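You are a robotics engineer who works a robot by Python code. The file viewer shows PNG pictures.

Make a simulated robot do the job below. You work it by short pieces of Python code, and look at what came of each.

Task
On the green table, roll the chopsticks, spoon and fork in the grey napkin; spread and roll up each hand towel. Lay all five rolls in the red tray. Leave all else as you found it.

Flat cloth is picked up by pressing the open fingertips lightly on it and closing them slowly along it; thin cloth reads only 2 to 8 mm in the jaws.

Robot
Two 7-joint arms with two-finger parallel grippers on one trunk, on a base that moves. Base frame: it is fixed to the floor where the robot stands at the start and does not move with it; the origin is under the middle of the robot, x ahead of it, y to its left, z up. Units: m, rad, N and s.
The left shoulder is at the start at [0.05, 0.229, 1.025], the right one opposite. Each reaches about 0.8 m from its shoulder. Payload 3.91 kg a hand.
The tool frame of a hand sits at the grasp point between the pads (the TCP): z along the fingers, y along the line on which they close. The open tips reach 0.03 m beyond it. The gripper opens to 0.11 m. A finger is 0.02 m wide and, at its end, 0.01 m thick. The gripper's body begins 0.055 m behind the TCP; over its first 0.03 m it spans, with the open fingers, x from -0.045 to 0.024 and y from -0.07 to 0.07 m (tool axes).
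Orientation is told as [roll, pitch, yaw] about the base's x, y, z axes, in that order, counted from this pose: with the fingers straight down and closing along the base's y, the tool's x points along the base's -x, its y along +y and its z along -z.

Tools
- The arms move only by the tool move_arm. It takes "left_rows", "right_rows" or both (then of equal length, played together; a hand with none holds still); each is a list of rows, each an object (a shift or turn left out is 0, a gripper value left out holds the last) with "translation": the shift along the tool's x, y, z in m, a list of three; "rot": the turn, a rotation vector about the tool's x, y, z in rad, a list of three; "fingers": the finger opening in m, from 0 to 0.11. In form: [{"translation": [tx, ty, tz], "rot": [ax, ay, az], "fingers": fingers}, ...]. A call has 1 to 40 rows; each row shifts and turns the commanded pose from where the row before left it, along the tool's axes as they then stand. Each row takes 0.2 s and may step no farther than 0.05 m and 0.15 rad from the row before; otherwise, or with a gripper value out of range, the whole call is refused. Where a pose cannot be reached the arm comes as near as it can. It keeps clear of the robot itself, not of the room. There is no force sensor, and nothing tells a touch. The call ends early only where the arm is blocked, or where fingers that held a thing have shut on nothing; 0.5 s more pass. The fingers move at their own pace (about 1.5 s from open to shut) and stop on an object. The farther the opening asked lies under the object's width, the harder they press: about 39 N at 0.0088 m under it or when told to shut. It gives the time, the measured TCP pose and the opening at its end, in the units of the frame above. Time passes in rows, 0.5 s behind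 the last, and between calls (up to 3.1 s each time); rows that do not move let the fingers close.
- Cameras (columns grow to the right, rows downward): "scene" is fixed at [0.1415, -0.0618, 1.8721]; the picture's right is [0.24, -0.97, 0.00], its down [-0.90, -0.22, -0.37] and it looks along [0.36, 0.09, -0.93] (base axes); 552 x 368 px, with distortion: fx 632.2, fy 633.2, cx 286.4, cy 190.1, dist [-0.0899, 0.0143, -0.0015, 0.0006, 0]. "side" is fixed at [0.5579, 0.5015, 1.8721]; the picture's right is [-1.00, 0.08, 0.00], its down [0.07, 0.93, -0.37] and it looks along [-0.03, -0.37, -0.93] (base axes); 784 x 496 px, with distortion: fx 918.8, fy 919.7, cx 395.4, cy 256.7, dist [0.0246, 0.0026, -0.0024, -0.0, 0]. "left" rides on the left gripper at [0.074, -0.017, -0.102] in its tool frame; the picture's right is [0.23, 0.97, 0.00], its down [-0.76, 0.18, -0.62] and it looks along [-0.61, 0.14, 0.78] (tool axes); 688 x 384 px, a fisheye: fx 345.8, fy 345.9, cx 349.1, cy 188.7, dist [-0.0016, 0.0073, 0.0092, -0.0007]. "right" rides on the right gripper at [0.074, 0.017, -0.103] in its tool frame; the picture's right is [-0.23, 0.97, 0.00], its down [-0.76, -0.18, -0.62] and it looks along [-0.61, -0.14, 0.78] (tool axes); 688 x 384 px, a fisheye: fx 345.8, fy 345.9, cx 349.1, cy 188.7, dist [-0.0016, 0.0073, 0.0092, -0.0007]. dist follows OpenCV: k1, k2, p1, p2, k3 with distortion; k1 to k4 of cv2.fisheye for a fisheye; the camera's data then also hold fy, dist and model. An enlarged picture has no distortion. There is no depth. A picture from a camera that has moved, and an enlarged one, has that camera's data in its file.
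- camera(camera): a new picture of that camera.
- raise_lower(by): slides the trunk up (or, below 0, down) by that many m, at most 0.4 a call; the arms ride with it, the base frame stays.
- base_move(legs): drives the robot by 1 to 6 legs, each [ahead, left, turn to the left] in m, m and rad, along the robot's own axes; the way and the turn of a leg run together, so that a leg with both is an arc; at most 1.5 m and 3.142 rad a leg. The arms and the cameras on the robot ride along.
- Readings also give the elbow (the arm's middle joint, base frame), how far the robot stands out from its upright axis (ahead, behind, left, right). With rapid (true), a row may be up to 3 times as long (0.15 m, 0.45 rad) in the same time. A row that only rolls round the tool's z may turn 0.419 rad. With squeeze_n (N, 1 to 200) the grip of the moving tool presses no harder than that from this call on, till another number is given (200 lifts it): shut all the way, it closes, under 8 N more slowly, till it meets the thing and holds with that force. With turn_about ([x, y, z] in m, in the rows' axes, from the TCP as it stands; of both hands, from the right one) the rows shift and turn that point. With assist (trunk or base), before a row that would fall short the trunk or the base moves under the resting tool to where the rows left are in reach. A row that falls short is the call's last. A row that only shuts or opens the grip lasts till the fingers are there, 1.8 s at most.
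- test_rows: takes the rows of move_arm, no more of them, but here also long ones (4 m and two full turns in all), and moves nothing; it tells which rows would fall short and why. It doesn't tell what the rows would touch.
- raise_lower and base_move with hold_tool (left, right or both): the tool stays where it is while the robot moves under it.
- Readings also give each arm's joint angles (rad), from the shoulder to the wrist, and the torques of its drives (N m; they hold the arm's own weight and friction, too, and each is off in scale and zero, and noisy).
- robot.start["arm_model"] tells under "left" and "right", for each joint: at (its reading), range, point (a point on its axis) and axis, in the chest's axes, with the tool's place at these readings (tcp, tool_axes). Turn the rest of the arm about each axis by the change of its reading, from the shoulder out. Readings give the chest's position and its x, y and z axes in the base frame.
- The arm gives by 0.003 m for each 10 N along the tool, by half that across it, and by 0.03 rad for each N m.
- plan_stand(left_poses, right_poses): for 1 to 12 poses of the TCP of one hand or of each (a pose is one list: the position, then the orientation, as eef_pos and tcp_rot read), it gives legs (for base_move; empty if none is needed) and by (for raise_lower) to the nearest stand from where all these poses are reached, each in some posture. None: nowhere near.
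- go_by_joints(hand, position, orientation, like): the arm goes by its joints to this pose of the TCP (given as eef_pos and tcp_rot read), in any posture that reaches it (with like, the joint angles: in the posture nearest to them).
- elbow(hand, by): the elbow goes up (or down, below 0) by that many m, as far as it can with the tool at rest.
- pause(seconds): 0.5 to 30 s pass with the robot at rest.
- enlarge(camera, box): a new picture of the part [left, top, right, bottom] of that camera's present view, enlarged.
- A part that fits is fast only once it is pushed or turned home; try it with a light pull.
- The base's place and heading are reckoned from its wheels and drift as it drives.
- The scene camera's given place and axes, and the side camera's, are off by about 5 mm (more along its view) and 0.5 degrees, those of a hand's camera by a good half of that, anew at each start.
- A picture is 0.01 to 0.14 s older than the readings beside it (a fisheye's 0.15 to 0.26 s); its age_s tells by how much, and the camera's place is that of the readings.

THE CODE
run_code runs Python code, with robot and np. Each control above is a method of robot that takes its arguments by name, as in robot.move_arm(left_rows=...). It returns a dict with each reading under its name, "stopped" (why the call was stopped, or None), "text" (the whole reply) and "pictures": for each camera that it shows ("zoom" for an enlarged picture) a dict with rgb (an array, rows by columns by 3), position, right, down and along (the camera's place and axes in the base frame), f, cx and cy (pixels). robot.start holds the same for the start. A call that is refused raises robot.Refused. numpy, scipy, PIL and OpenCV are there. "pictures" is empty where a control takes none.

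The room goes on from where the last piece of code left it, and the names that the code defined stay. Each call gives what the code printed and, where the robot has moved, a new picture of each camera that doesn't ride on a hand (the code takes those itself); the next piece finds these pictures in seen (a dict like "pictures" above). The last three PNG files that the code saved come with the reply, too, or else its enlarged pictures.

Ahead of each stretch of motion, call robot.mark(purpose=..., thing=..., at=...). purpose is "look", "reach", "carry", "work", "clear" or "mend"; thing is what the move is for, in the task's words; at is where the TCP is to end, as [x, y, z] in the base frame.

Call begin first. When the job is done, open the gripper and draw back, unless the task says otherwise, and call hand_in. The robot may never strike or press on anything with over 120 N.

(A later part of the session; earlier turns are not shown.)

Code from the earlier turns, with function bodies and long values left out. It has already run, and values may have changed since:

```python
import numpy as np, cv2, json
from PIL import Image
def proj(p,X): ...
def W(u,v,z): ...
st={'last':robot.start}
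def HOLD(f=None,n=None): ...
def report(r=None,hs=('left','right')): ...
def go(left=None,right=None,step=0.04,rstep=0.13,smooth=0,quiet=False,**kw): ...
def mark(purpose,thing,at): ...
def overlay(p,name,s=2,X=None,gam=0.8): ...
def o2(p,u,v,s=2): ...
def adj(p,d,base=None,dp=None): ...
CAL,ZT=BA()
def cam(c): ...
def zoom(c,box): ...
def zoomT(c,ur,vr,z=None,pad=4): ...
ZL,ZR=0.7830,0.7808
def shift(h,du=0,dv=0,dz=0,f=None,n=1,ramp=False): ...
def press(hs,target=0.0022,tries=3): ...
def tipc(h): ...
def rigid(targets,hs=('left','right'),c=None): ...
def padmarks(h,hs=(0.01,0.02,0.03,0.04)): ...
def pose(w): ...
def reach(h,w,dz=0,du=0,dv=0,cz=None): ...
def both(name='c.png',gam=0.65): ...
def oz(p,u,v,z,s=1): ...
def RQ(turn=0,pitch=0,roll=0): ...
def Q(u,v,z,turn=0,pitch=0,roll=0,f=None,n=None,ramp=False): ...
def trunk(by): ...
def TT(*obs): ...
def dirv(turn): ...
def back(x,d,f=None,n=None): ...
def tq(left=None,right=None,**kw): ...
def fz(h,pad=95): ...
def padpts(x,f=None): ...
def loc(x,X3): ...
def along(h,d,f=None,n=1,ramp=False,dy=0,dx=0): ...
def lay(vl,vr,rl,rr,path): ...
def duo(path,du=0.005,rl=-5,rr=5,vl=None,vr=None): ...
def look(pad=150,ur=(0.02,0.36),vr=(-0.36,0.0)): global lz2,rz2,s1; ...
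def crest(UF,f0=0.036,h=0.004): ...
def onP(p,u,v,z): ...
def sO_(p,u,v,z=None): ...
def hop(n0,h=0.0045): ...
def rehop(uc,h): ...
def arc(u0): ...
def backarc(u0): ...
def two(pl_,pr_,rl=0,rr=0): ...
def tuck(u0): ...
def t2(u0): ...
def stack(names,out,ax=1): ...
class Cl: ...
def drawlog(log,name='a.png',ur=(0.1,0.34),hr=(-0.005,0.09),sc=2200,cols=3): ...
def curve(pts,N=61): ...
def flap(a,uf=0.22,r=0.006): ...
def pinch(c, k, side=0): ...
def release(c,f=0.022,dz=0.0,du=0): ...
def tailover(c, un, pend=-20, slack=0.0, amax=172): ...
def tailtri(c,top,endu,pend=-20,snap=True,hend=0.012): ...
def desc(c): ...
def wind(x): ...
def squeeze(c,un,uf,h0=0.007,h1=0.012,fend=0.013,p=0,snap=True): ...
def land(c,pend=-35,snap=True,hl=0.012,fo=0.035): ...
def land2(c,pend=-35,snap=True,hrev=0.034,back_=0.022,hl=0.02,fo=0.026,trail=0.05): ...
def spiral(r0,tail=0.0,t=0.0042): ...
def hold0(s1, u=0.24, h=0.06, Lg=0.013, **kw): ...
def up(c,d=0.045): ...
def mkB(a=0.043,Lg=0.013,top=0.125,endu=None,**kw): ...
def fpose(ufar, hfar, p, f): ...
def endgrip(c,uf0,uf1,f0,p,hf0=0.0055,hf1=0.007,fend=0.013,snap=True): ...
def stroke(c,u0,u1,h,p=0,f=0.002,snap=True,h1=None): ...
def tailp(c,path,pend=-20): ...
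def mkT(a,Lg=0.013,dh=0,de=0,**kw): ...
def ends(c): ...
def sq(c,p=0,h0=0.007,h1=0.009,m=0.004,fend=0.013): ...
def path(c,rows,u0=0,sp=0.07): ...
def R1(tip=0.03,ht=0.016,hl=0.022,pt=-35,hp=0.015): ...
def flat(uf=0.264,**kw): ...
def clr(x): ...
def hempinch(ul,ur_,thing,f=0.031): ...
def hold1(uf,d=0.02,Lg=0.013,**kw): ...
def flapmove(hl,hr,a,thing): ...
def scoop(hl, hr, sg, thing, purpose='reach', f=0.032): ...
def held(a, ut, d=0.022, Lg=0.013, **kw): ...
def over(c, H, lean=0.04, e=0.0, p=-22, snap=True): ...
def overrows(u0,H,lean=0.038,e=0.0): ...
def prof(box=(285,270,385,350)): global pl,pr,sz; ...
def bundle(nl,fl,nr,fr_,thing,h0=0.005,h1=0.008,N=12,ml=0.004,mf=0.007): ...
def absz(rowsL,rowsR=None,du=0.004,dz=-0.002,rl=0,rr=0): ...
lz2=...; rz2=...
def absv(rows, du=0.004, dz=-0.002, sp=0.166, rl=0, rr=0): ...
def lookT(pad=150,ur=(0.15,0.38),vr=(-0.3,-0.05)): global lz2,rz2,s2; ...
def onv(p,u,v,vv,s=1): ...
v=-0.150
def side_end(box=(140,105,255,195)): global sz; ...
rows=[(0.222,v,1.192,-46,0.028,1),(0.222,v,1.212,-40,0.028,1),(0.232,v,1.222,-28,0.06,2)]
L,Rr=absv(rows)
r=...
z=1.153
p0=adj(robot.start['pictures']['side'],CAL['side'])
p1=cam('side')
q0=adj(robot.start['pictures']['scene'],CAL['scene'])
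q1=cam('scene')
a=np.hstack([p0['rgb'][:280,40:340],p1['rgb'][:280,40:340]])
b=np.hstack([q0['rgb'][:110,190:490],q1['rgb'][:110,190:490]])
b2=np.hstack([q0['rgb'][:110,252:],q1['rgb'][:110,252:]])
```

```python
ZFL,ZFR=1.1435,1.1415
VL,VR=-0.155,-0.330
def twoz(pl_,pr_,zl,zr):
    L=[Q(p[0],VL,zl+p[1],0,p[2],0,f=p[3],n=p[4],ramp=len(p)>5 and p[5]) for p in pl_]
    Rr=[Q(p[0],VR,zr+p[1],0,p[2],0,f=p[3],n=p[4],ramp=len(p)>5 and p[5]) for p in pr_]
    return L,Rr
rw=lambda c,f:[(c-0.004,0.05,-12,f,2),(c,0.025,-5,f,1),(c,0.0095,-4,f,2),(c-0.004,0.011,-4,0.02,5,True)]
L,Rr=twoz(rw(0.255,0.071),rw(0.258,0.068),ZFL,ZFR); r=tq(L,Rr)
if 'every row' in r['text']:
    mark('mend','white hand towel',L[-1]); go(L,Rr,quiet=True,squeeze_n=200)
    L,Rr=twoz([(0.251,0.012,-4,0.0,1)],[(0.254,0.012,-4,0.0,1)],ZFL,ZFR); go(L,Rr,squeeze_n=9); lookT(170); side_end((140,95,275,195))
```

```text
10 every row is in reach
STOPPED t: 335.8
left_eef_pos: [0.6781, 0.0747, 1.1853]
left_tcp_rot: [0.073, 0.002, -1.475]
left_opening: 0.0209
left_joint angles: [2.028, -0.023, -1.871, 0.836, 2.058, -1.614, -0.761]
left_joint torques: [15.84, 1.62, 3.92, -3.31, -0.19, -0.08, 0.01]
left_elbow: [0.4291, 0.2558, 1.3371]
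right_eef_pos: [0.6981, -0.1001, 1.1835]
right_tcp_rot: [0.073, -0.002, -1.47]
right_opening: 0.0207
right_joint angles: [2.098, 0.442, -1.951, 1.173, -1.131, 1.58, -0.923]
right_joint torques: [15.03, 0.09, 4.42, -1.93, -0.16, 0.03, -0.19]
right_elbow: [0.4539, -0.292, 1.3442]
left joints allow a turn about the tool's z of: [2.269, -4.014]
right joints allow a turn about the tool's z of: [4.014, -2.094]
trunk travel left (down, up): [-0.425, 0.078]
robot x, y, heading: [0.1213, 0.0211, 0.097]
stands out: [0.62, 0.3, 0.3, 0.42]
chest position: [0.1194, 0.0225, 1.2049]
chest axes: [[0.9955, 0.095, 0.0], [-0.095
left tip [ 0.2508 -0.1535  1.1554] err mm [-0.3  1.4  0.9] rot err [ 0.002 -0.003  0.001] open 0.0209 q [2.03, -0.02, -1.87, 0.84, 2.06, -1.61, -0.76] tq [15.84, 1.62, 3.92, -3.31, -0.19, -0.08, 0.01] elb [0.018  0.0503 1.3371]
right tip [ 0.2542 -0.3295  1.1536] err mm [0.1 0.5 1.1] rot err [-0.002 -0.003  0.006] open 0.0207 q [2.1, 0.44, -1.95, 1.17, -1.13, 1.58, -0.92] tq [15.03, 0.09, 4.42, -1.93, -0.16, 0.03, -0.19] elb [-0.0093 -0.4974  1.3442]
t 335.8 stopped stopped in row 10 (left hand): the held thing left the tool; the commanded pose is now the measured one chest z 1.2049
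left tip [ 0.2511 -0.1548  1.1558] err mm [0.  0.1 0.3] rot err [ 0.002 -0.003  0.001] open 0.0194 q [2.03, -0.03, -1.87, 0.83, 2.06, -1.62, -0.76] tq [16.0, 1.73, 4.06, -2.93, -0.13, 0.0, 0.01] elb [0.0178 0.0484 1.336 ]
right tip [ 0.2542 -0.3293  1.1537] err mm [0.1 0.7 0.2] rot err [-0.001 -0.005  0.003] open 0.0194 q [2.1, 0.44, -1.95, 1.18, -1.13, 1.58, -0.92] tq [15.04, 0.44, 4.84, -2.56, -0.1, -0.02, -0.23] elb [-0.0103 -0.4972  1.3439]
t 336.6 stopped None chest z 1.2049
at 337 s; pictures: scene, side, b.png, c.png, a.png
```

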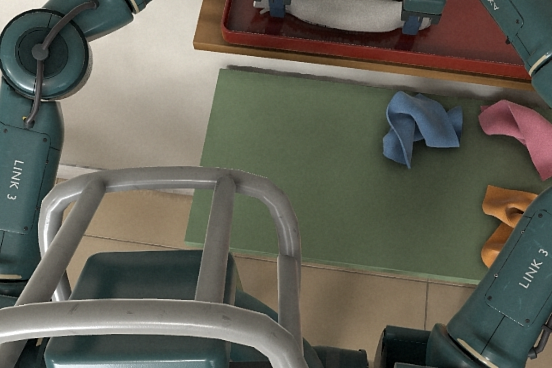

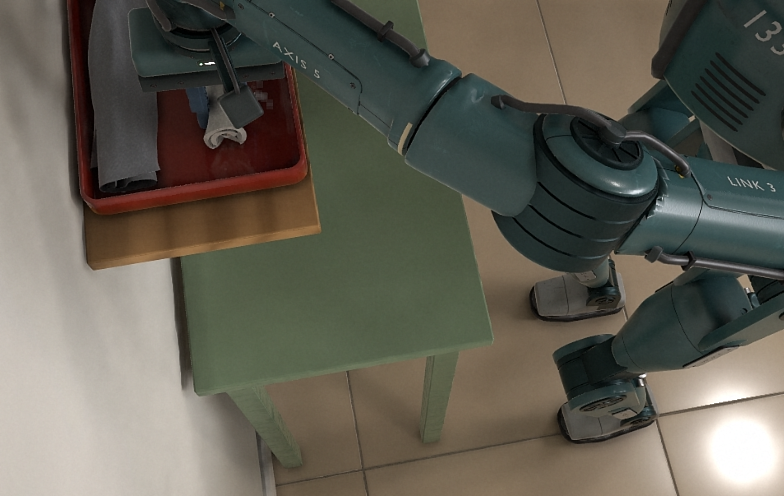

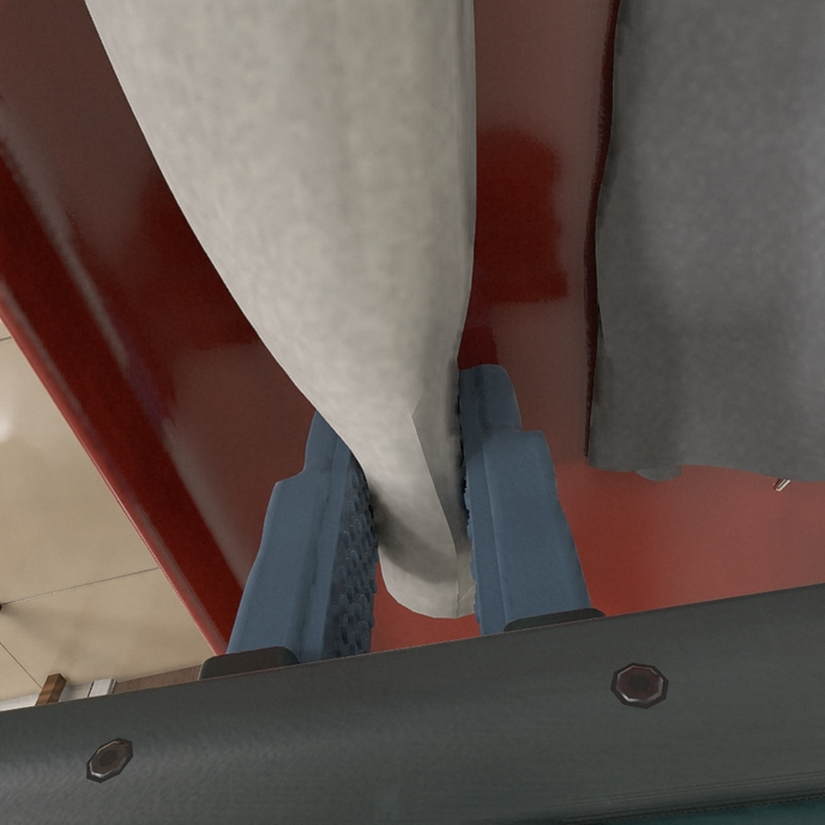

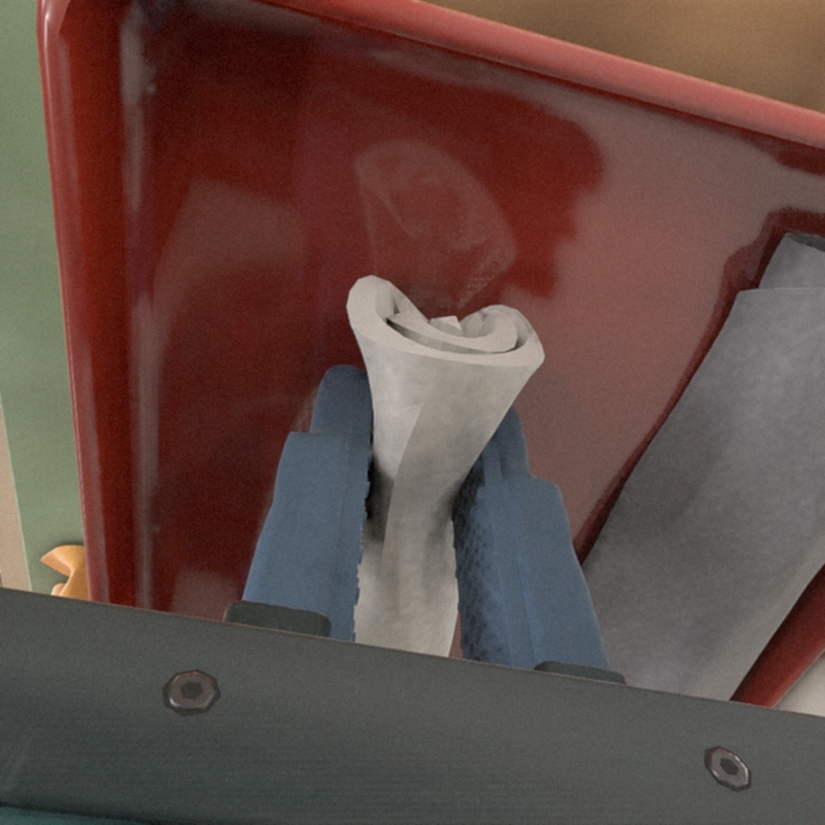

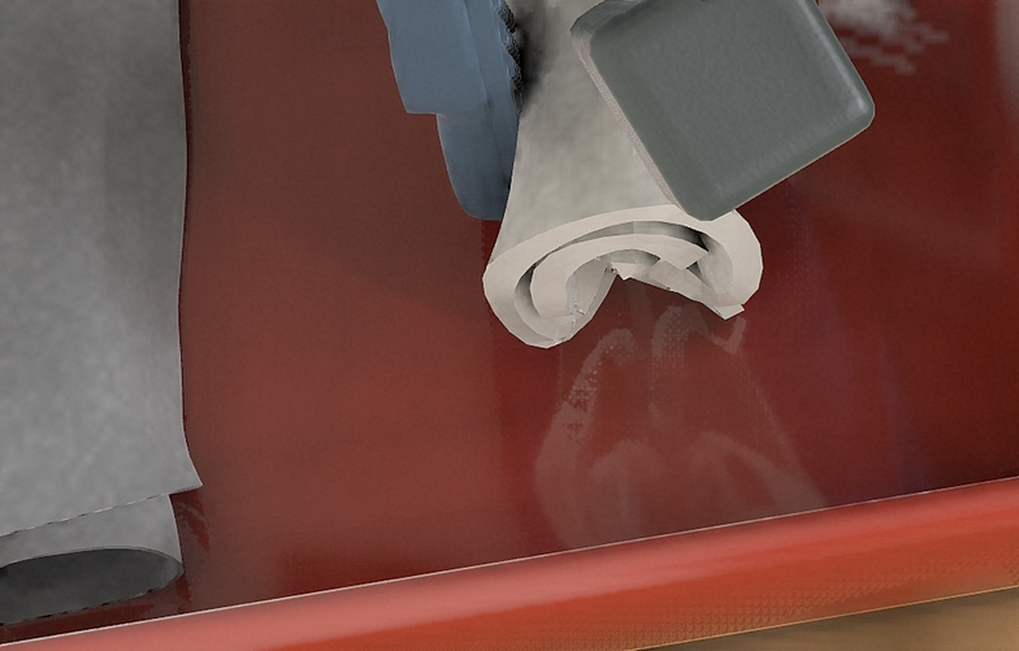

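```python
sp=0.175
rows=[(0.248,-0.155,1.185,-6,None,1),(0.21,-0.145,1.215,-10,None,1),(0.14,-0.12,1.205,-12,None,2),(0.085,-0.095,1.14,-12,None,3)]
L,Rr=absv(rows,sp=sp); r=tq(L,Rr)
if 'every row' in r['text']:
    mark('mend','white hand towel',W(0.15,-0.09,0.83)); go(L,Rr,quiet=True,smooth=1); trunk(-0.18)
    rows=[(0.10,-0.09,0.89,-8,None,2),(0.14,-0.09,0.82,-2,None,2),(0.15,-0.09,0.796,0,None,2),(0.15,-0.09,0.797,0,0.08,4)]
    L,Rr=absv(rows,sp=sp); print([clr(x) for x in L]); go(L[:3],Rr[:3],quiet=True); go(L[3:],Rr[3:],squeeze_n=200)
    VL,VR=-0.09,-0.265; look(190,ur=(0.04,0.30))
```

```text
8 every row is in reach
[0.072, 0.051, 0.065, 0.064]
left tip [ 0.1504 -0.0888  0.7958] err mm [ 0.3  1.1 -1.2] rot err [ 0.002 -0.003 -0.002] open 0.08 q [1.91, 0.34, -2.04, 1.65, 1.87, -1.22, -0.4] tq [14.56, 0.33, 5.86, -1.96, -0.06, -0.07, -0.03] elb [0.0217 0.1647 1.114 ]
right tip [ 0.1537 -0.2648  0.7943] err mm [-0.3  0.2 -0.7] rot err [-0.002 -0.     0.001] open 0.0802 q [1.93, 0.47, -2.08, 1.7, -1.28, 1.21, -0.48] tq [14.18, 1.23, 5.34, -1.29, 0.0, 0.03, -0.28] elb [ 0.0069 -0.507   1.1152]
t 345.1 stopped None chest z 1.0251
at 345 s; pictures: scene, side, a.png, b.png, c.png
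```

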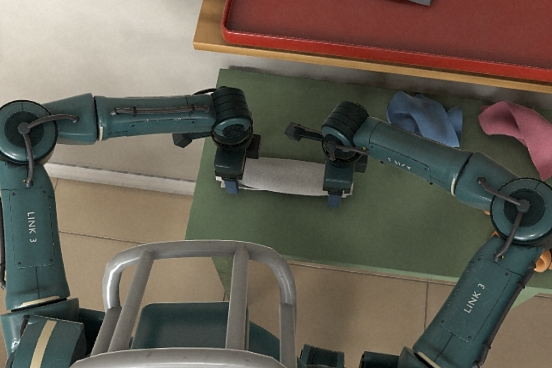

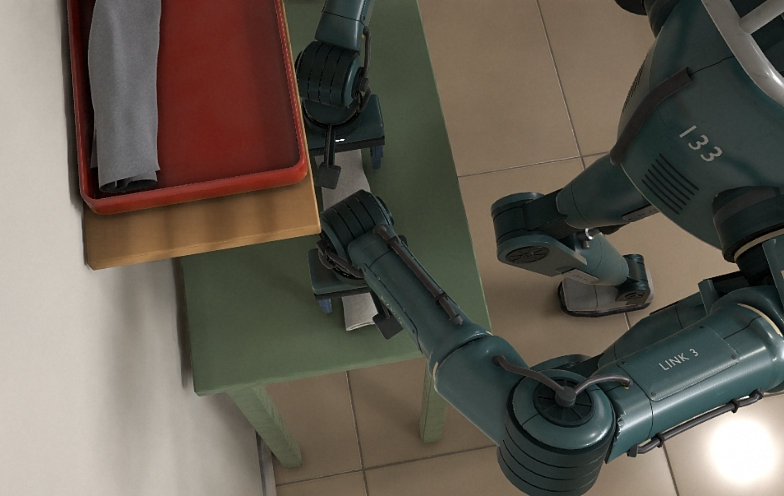

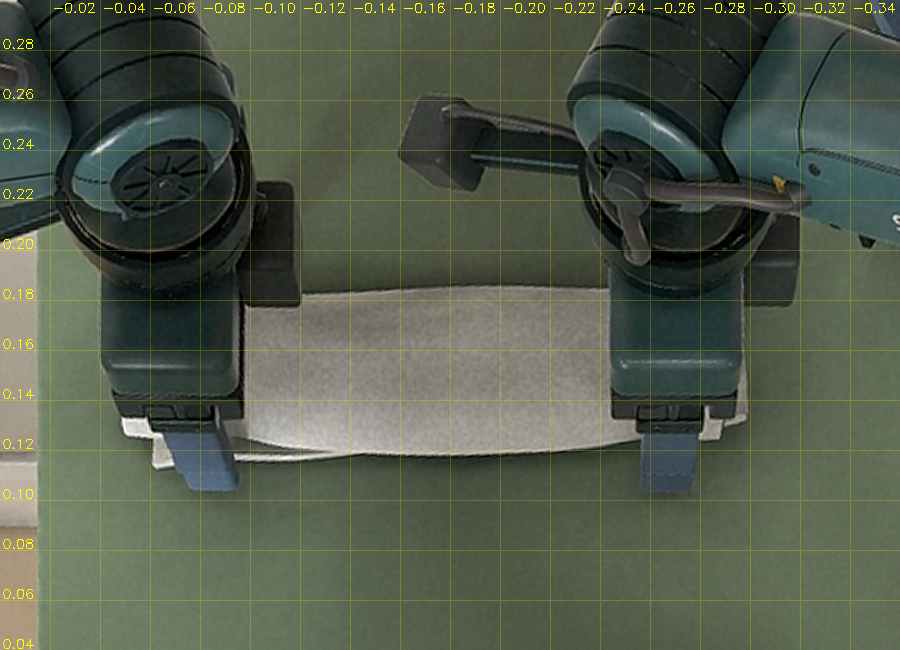

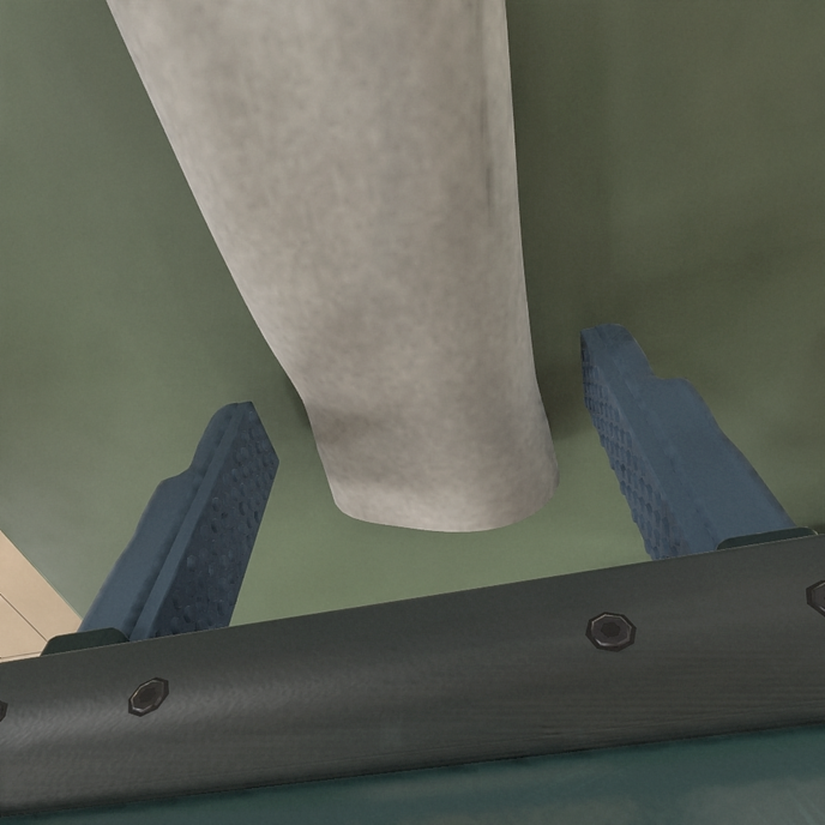

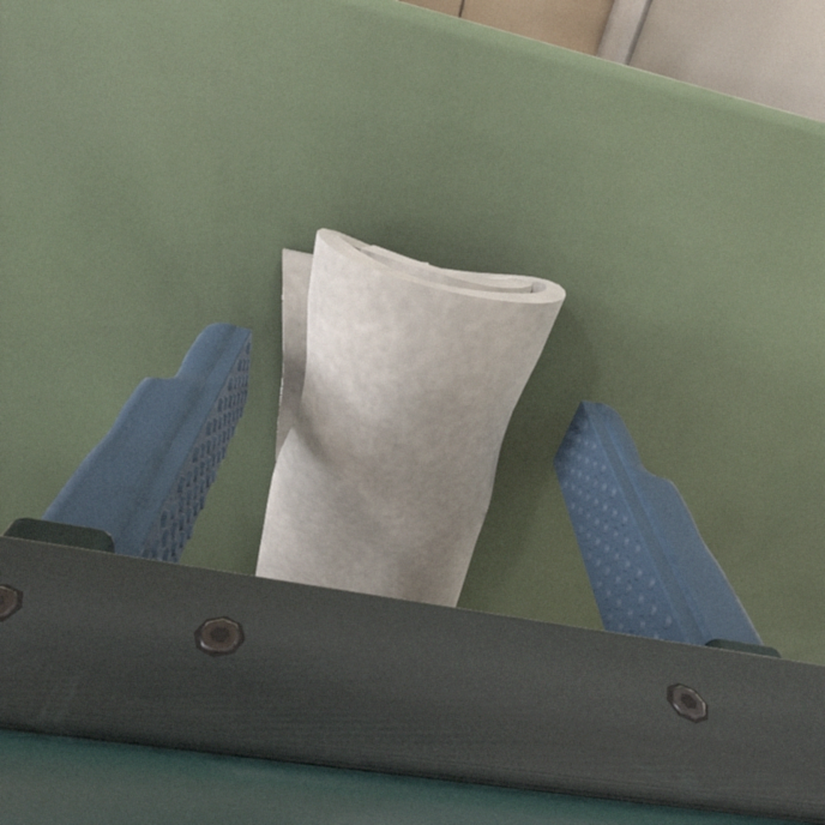

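```python
VL,VR=-0.092,-0.260
rw=lambda c,dh:[(c-0.010,0.046,0,0.06,2),(c,0.047,0,0.032,3),(c,0.022,0,0.032,1),(c,0.009+dh,0,0.032,2)]
L,Rr=two(rw(0.163,0.0003),rw(0.171,-0.0002)); 
for X in (L,Rr): X[0]['f']=0.08
mark('mend','white hand towel',L[-1]); go(L,Rr,quiet=True,squeeze_n=200)
go([HOLD(0.0,1)],[HOLD(0.0,1)],squeeze_n=18)
look(150,ur=(0.04,0.30))
```

```text
left tip [ 0.163  -0.0911  0.7944] err mm [-0.1  0.8  2.1] rot err [ 0.003 -0.005  0.003] open 0.0049 q [1.9, 0.32, -2.05, 1.58, 1.89, -1.22, -0.44] tq [11.82, -0.49, 4.01, -1.14, -0.06, 0.05, -0.02] elb [0.0251 0.1564 1.1131]
right tip [ 0.1708 -0.2592  0.7923] err mm [-0.2  0.7  2.7] rot err [0.002 0.    0.004] open 0.0097 q [1.89, 0.44, -2.06, 1.61, -1.28, 1.23, -0.52] tq [10.95, 0.21, 3.35, -1.08, -0.21, 0.22, -0.24] elb [ 0.0137 -0.4974  1.1071]
t 349.7 stopped None chest z 1.0249
at 350 s; pictures: scene, side, a.png, b.png, c.png
```

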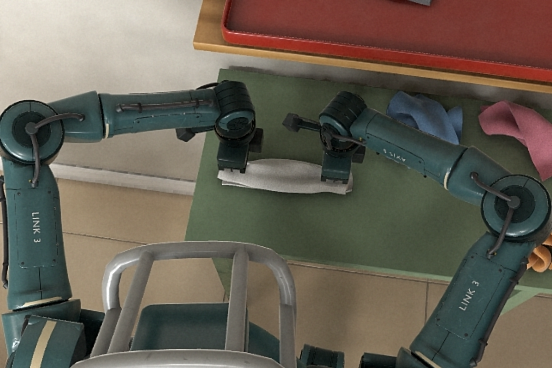

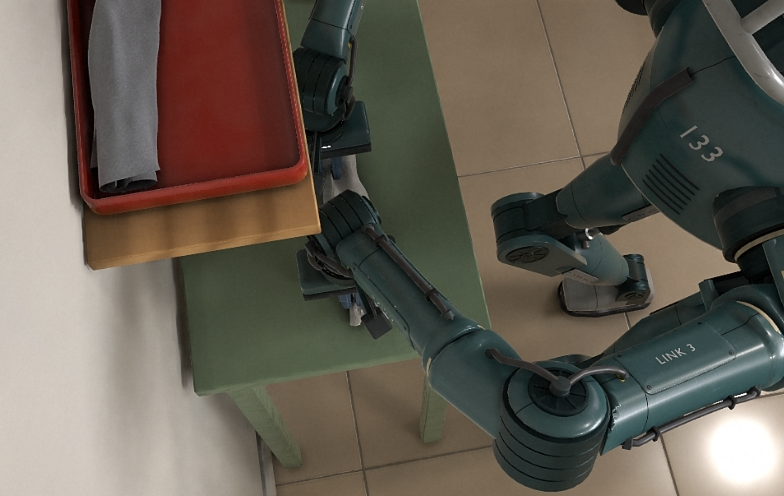

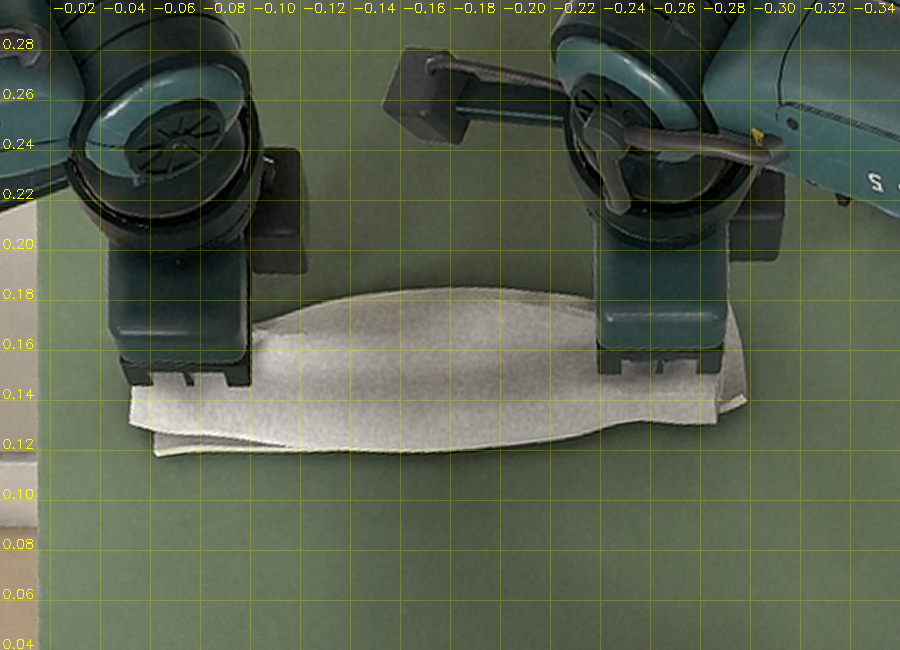

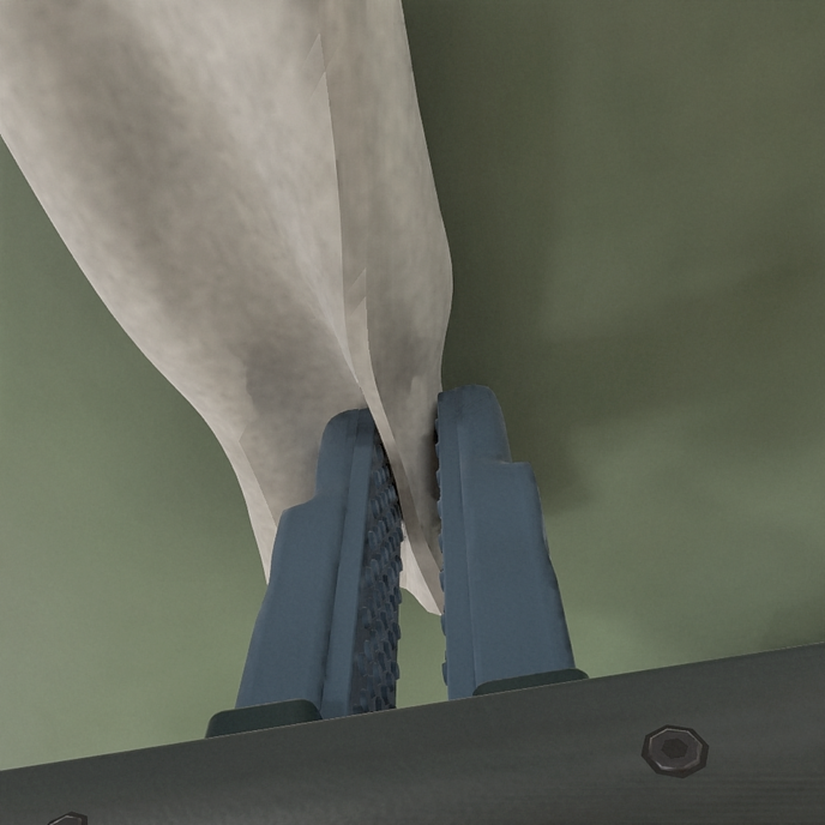

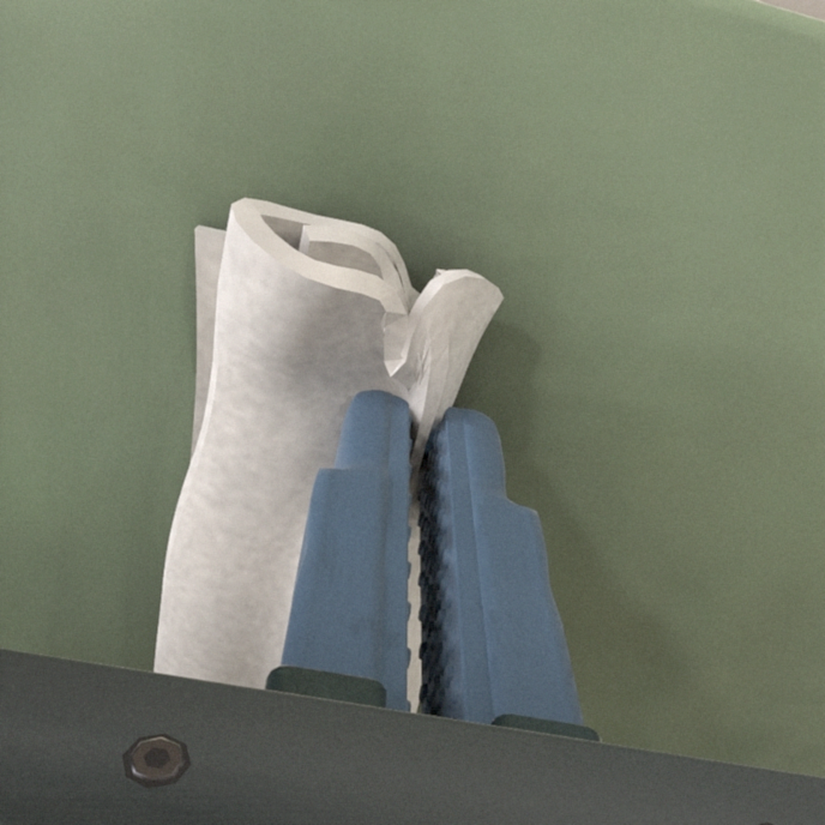

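```python
L,Rr=two([(0.17,0.035,-3,None,1),(0.19,0.088,-16,None,3)],[(0.176,0.035,-3,None,1),(0.195,0.088,-16,None,3)]); print([clr(x) for x in Rr])
mark('mend','white hand towel',L[-1]); go(L,Rr,quiet=True)
prof((270,250,400,350)); s1=zoomT('scene',(0.08,0.3),(-0.34,-0.02)); overlay(s1,'c.png',1.6)
```

```text
[0.042, 0.02]
at 353 s; pictures: scene, side, a.png, b.png, c.png
```

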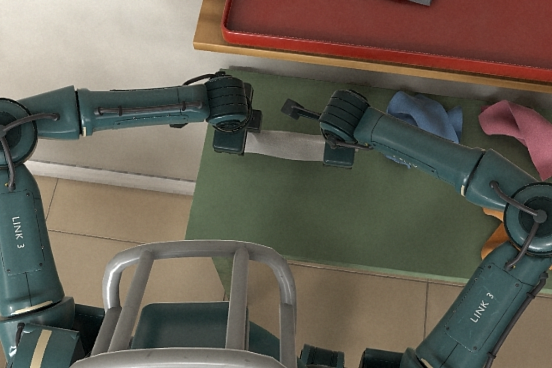

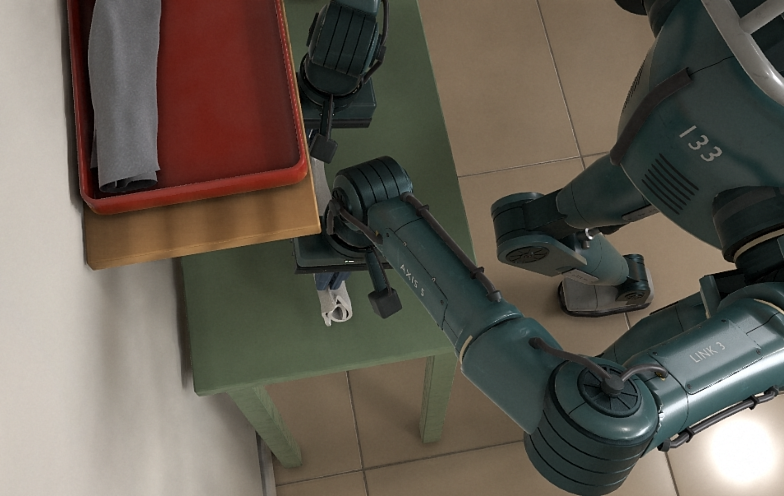

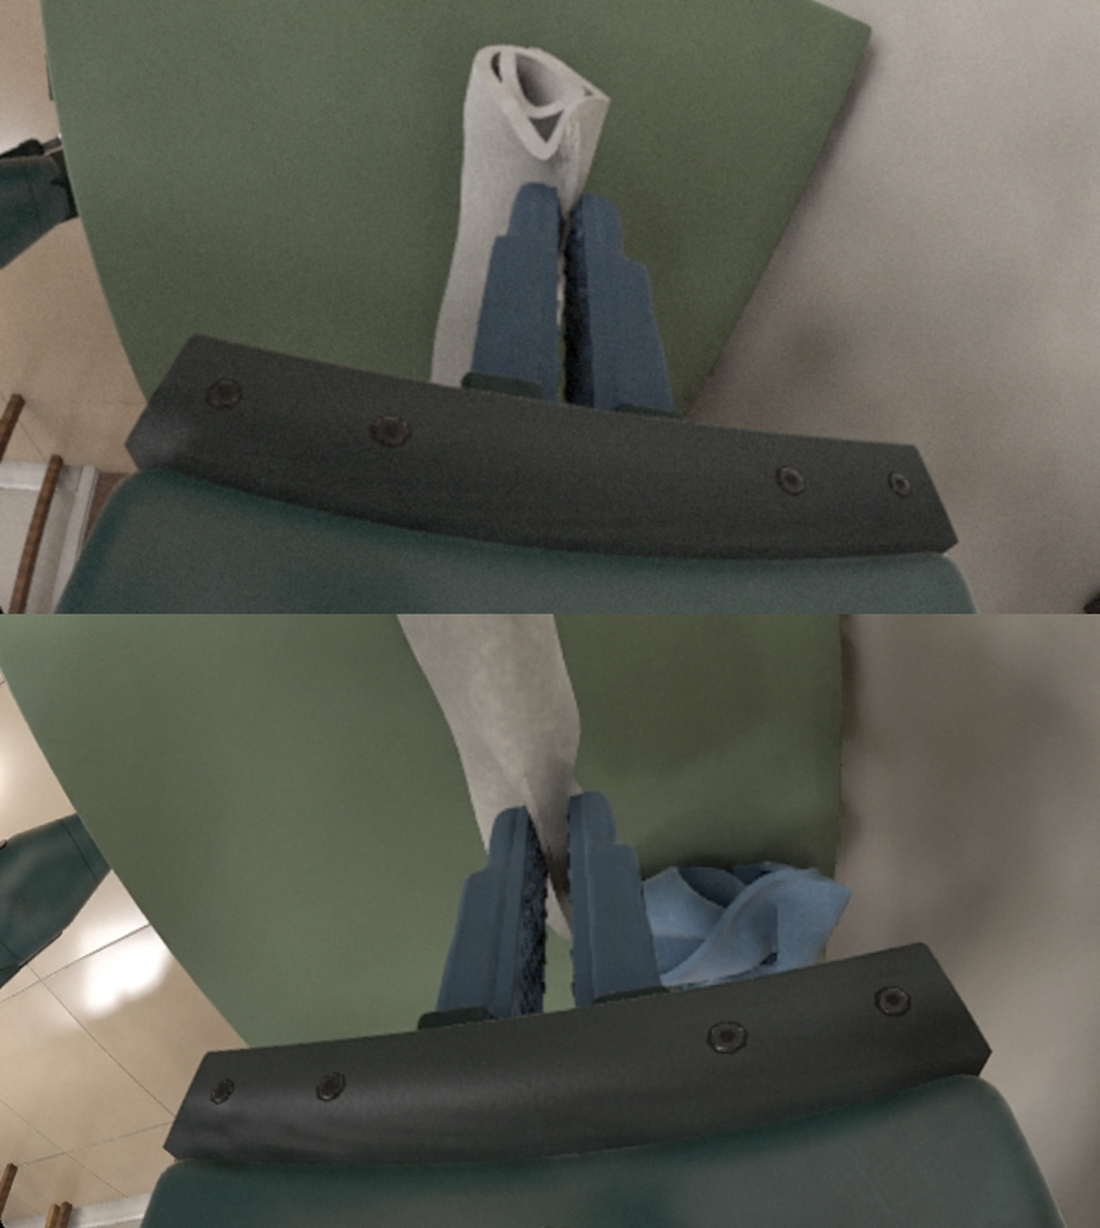

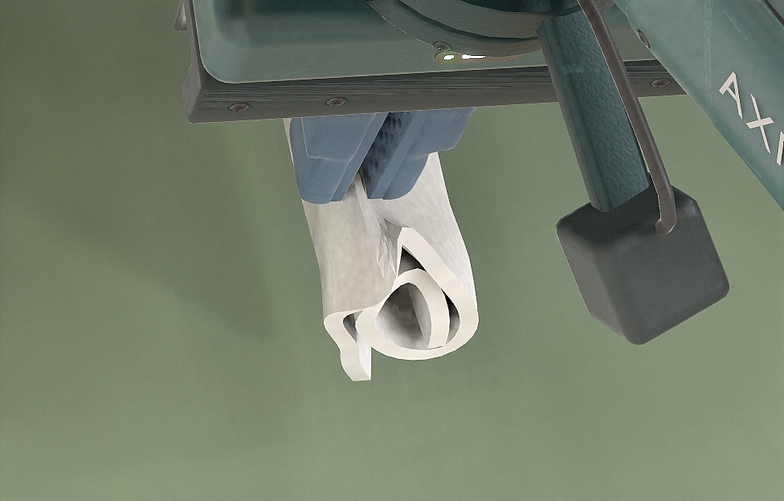

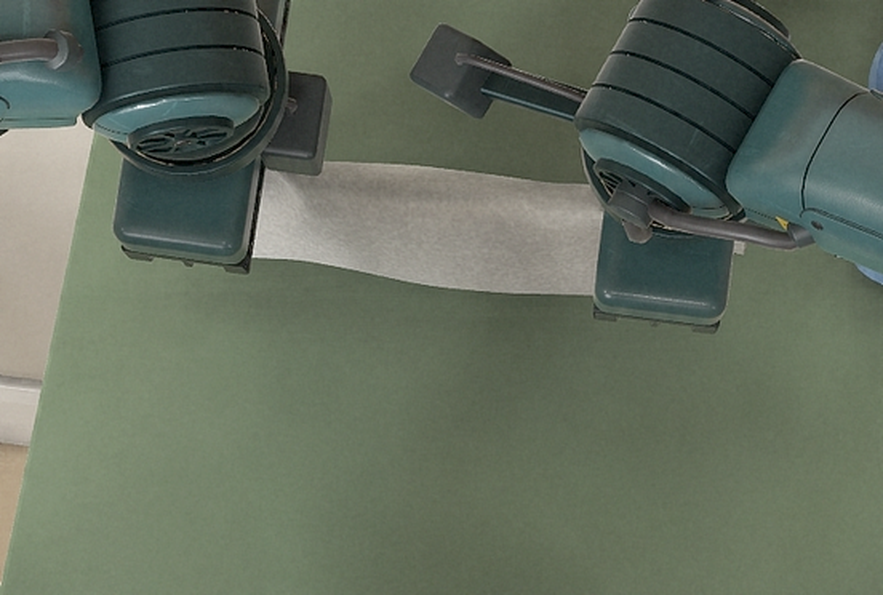

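```python
rows=[(0.178,0.062,-12,None,1),(0.150,0.044,-12,None,2),(0.128,0.030,-14,None,2),(0.134,0.021,-14,None,2)]
L,Rr=duo(rows,rl=0,rr=0); mark('mend','white hand towel',L[-1]); go(L,Rr,quiet=True)
rows=[(0.134,0.026,-14,0.032,2),(0.134,0.05,-10,0.032,2),(0.17,0.05,0,0.032,2)]
L,Rr=duo(rows,rl=0,rr=0); go(L,Rr,squeeze_n=200)
look(190,ur=(0.04,0.30))
```

```text
left tip [ 0.1699 -0.0913  0.8315] err mm [-0.   0.6 -1.5] rot err [ 0.005  0.004 -0.002] open 0.0315 q [1.94, 0.32, -2.0, 1.54, 1.95, -1.3, -0.48] tq [14.77, 0.67, 5.93, -2.43, -0.02, 0.04, -0.08] elb [0.02   0.1569 1.1259]
right tip [ 0.1743 -0.2601  0.8299] err mm [-0.7 -0.  -0.9] rot err [-0.002  0.002  0.001] open 0.0317 q [1.96, 0.44, -2.03, 1.6, -1.21, 1.3, -0.55] tq [14.39, 0.65, 5.97, -1.35, -0.15, -0.1, -0.2] elb [ 0.0078 -0.4979  1.1249]
t 356.1 stopped None chest z 1.0244
at 356 s; pictures: scene, side, a.png, b.png, c.png
```

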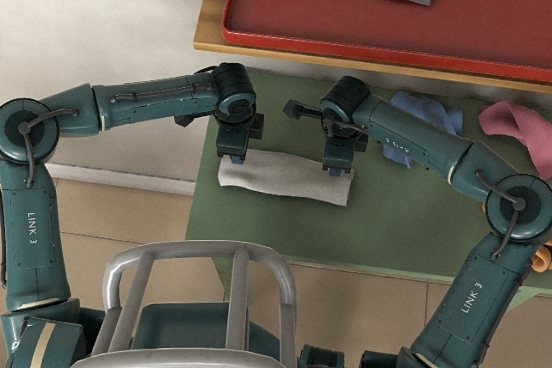

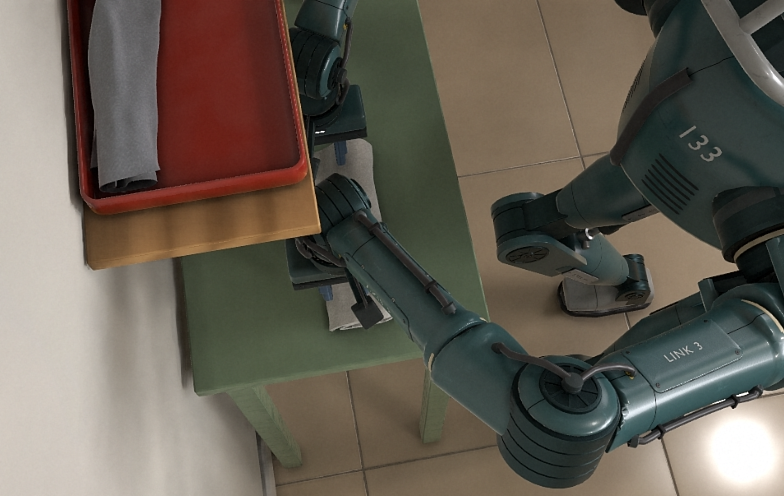

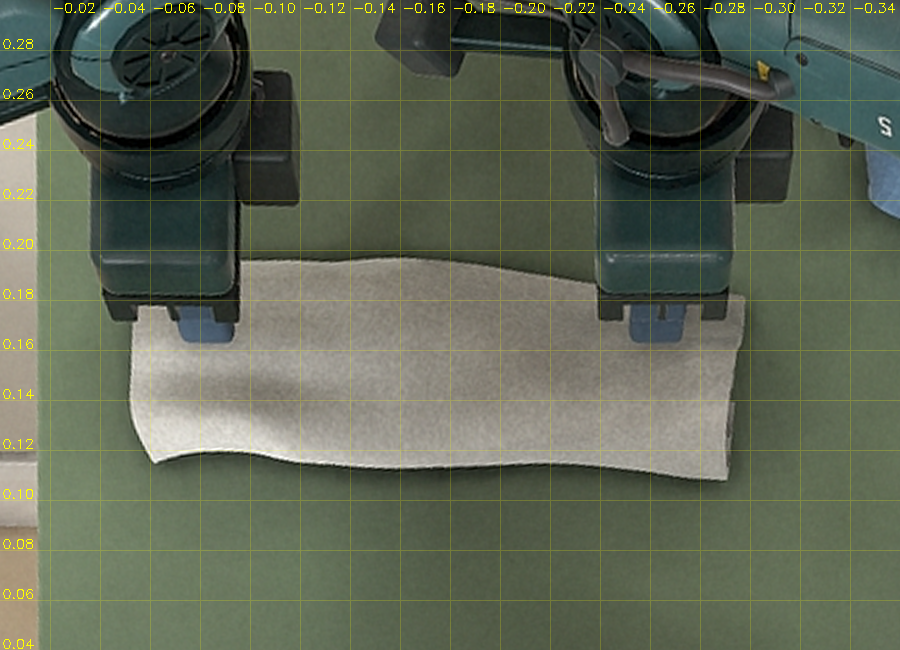

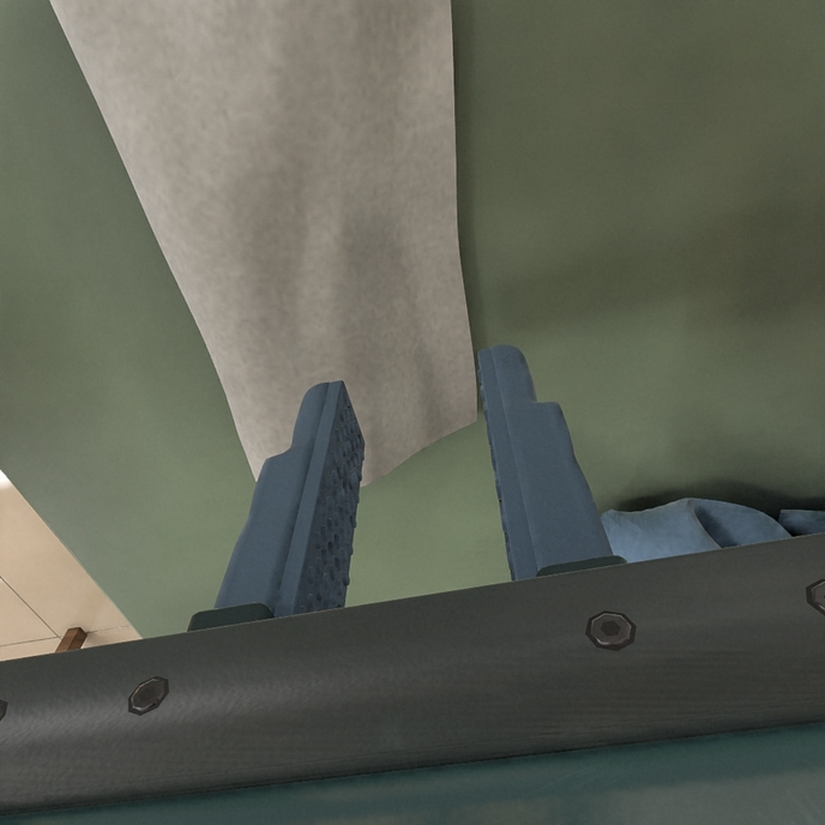

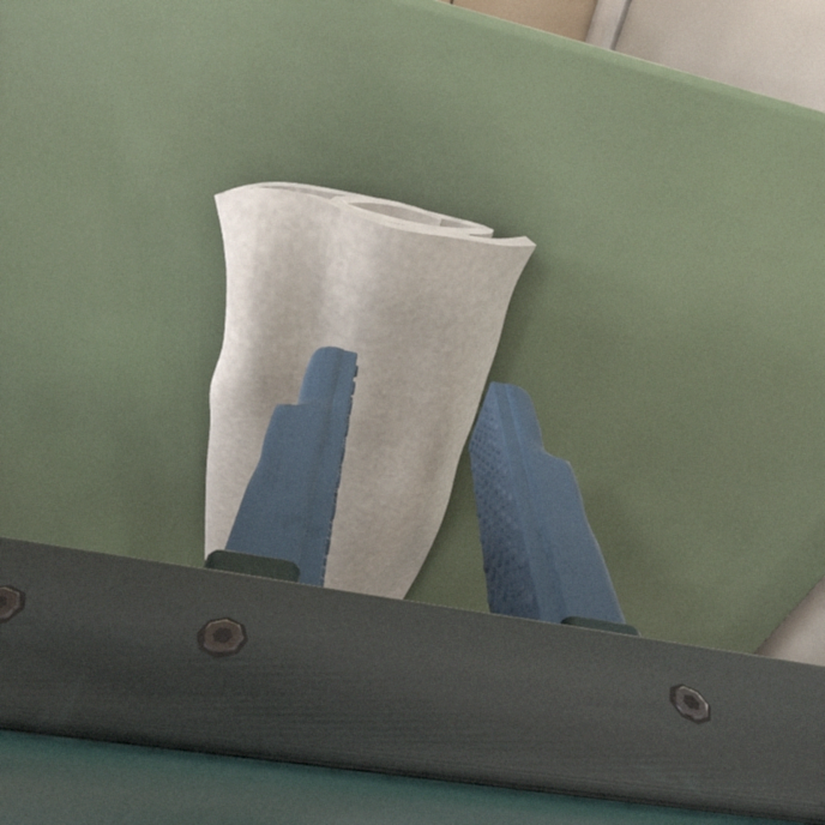

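```python
sz=zoom('side',[305,285,405,350]); overlay(sz,'a.png',1.3)
for z in (0.008,0.016):
    print('L',[oz(lz2,*p,ZL+z,1.2).tolist() for p in ((535,245),(500,335),(482,400),(445,510))])
    print('R',[oz(rz2,*p,ZR+z,1.2).tolist() for p in ((458,230),(470,330),(477,420))])
TT(o2(rz2,477,421,1.2),sO_(s1,-0.298,0.182) if False else (s1,*proj(s1,np.array([W(0.182,-0.298,ZT+0.01)]))[0]))
```

```text
L [[0.1967, -0.0592, 0.791], [0.1955, -0.0865, 0.791], [0.1967, -0.1092, 0.791], [0.197, -0.1575, 0.791]]
R [[0.1921, -0.2349, 0.7888], [0.1902, -0.2643, 0.7888], [0.1869, -0.2966, 0.7888]]
L [[0.1947, -0.0573, 0.799], [0.1935, -0.0833, 0.799], [0.1947, -0.105, 0.799], [0.1949, -0.151, 0.799]]
R [[0.1921, -0.2326, 0.7968], [0.1903, -0.2607, 0.7968], [0.1871, -0.2915, 0.7968]]
[ 0.1864 -0.2987  0.7856] [0.4 0.4]
at 356 s; pictures: a.png
```

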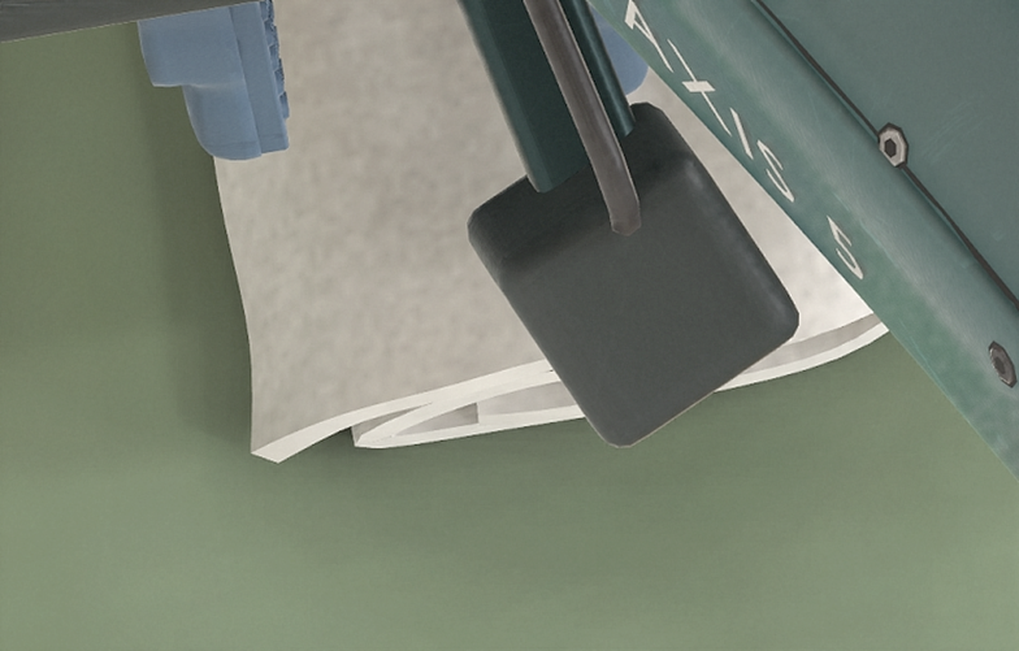

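```python
def tips2(un,hn,uf,hf,n,ramp=False,f=None):
    d=np.hypot(uf-un,hf-hn); return ((un+uf)/2,(hn+hf)/2,float(np.degrees(np.arctan2(hn-hf,uf-un))),d if f is None else f,n,ramp)
def rw(hem): 
    return [tips2(hem-0.027,0.03,hem+0.005,0.024,2),tips2(hem-0.027,0.0098,hem+0.005,0.003,2),tips2(hem-0.027,0.0098,hem-0.005,0.006,2,True),tips2(hem-0.027,0.0102,hem-0.014,0.0095,2,True)]
VL,VR=-0.090,-0.258
L,Rr=two(rw(0.195),rw(0.1905)); r=tq(L,Rr)
if 'every row' in r['text']:
    mark('mend','white hand towel',L[-1]); go(L,Rr,quiet=True,squeeze_n=200)
    L,Rr=two([(0.172,0.011,1,0.0,1)],[(0.1675,0.011,1,0.0,1)]); go(L,Rr,squeeze_n=20); look(150,ur=(0.04,0.30))
```

```text
8 every row is in reach
left tip [ 0.1728 -0.0892  0.7945] err mm [0.8 0.8 0.5] rot err [ 0.    -0.     0.003] open 0.0042 q [1.88, 0.31, -2.04, 1.52, 1.92, -1.24, -0.49] tq [13.09, 0.16, 4.83, -1.06, 0.02, 0.08, -0.03] elb [0.0267 0.1543 1.1079]
right tip [ 0.1663 -0.2579  0.7909] err mm [-1.1  0.  -0.9] rot err [ 0.002  0.002 -0.   ] open 0.0 q [1.9, 0.43, -2.08, 1.62, -1.25, 1.22, -0.52] tq [13.57, 0.07, 5.99, -1.63, 0.04, 0.14, -0.25] elb [ 0.0143 -0.4946  1.1099]
t 358.8 stopped None chest z 1.0256
at 359 s; pictures: scene, side, a.png, b.png, c.png
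```

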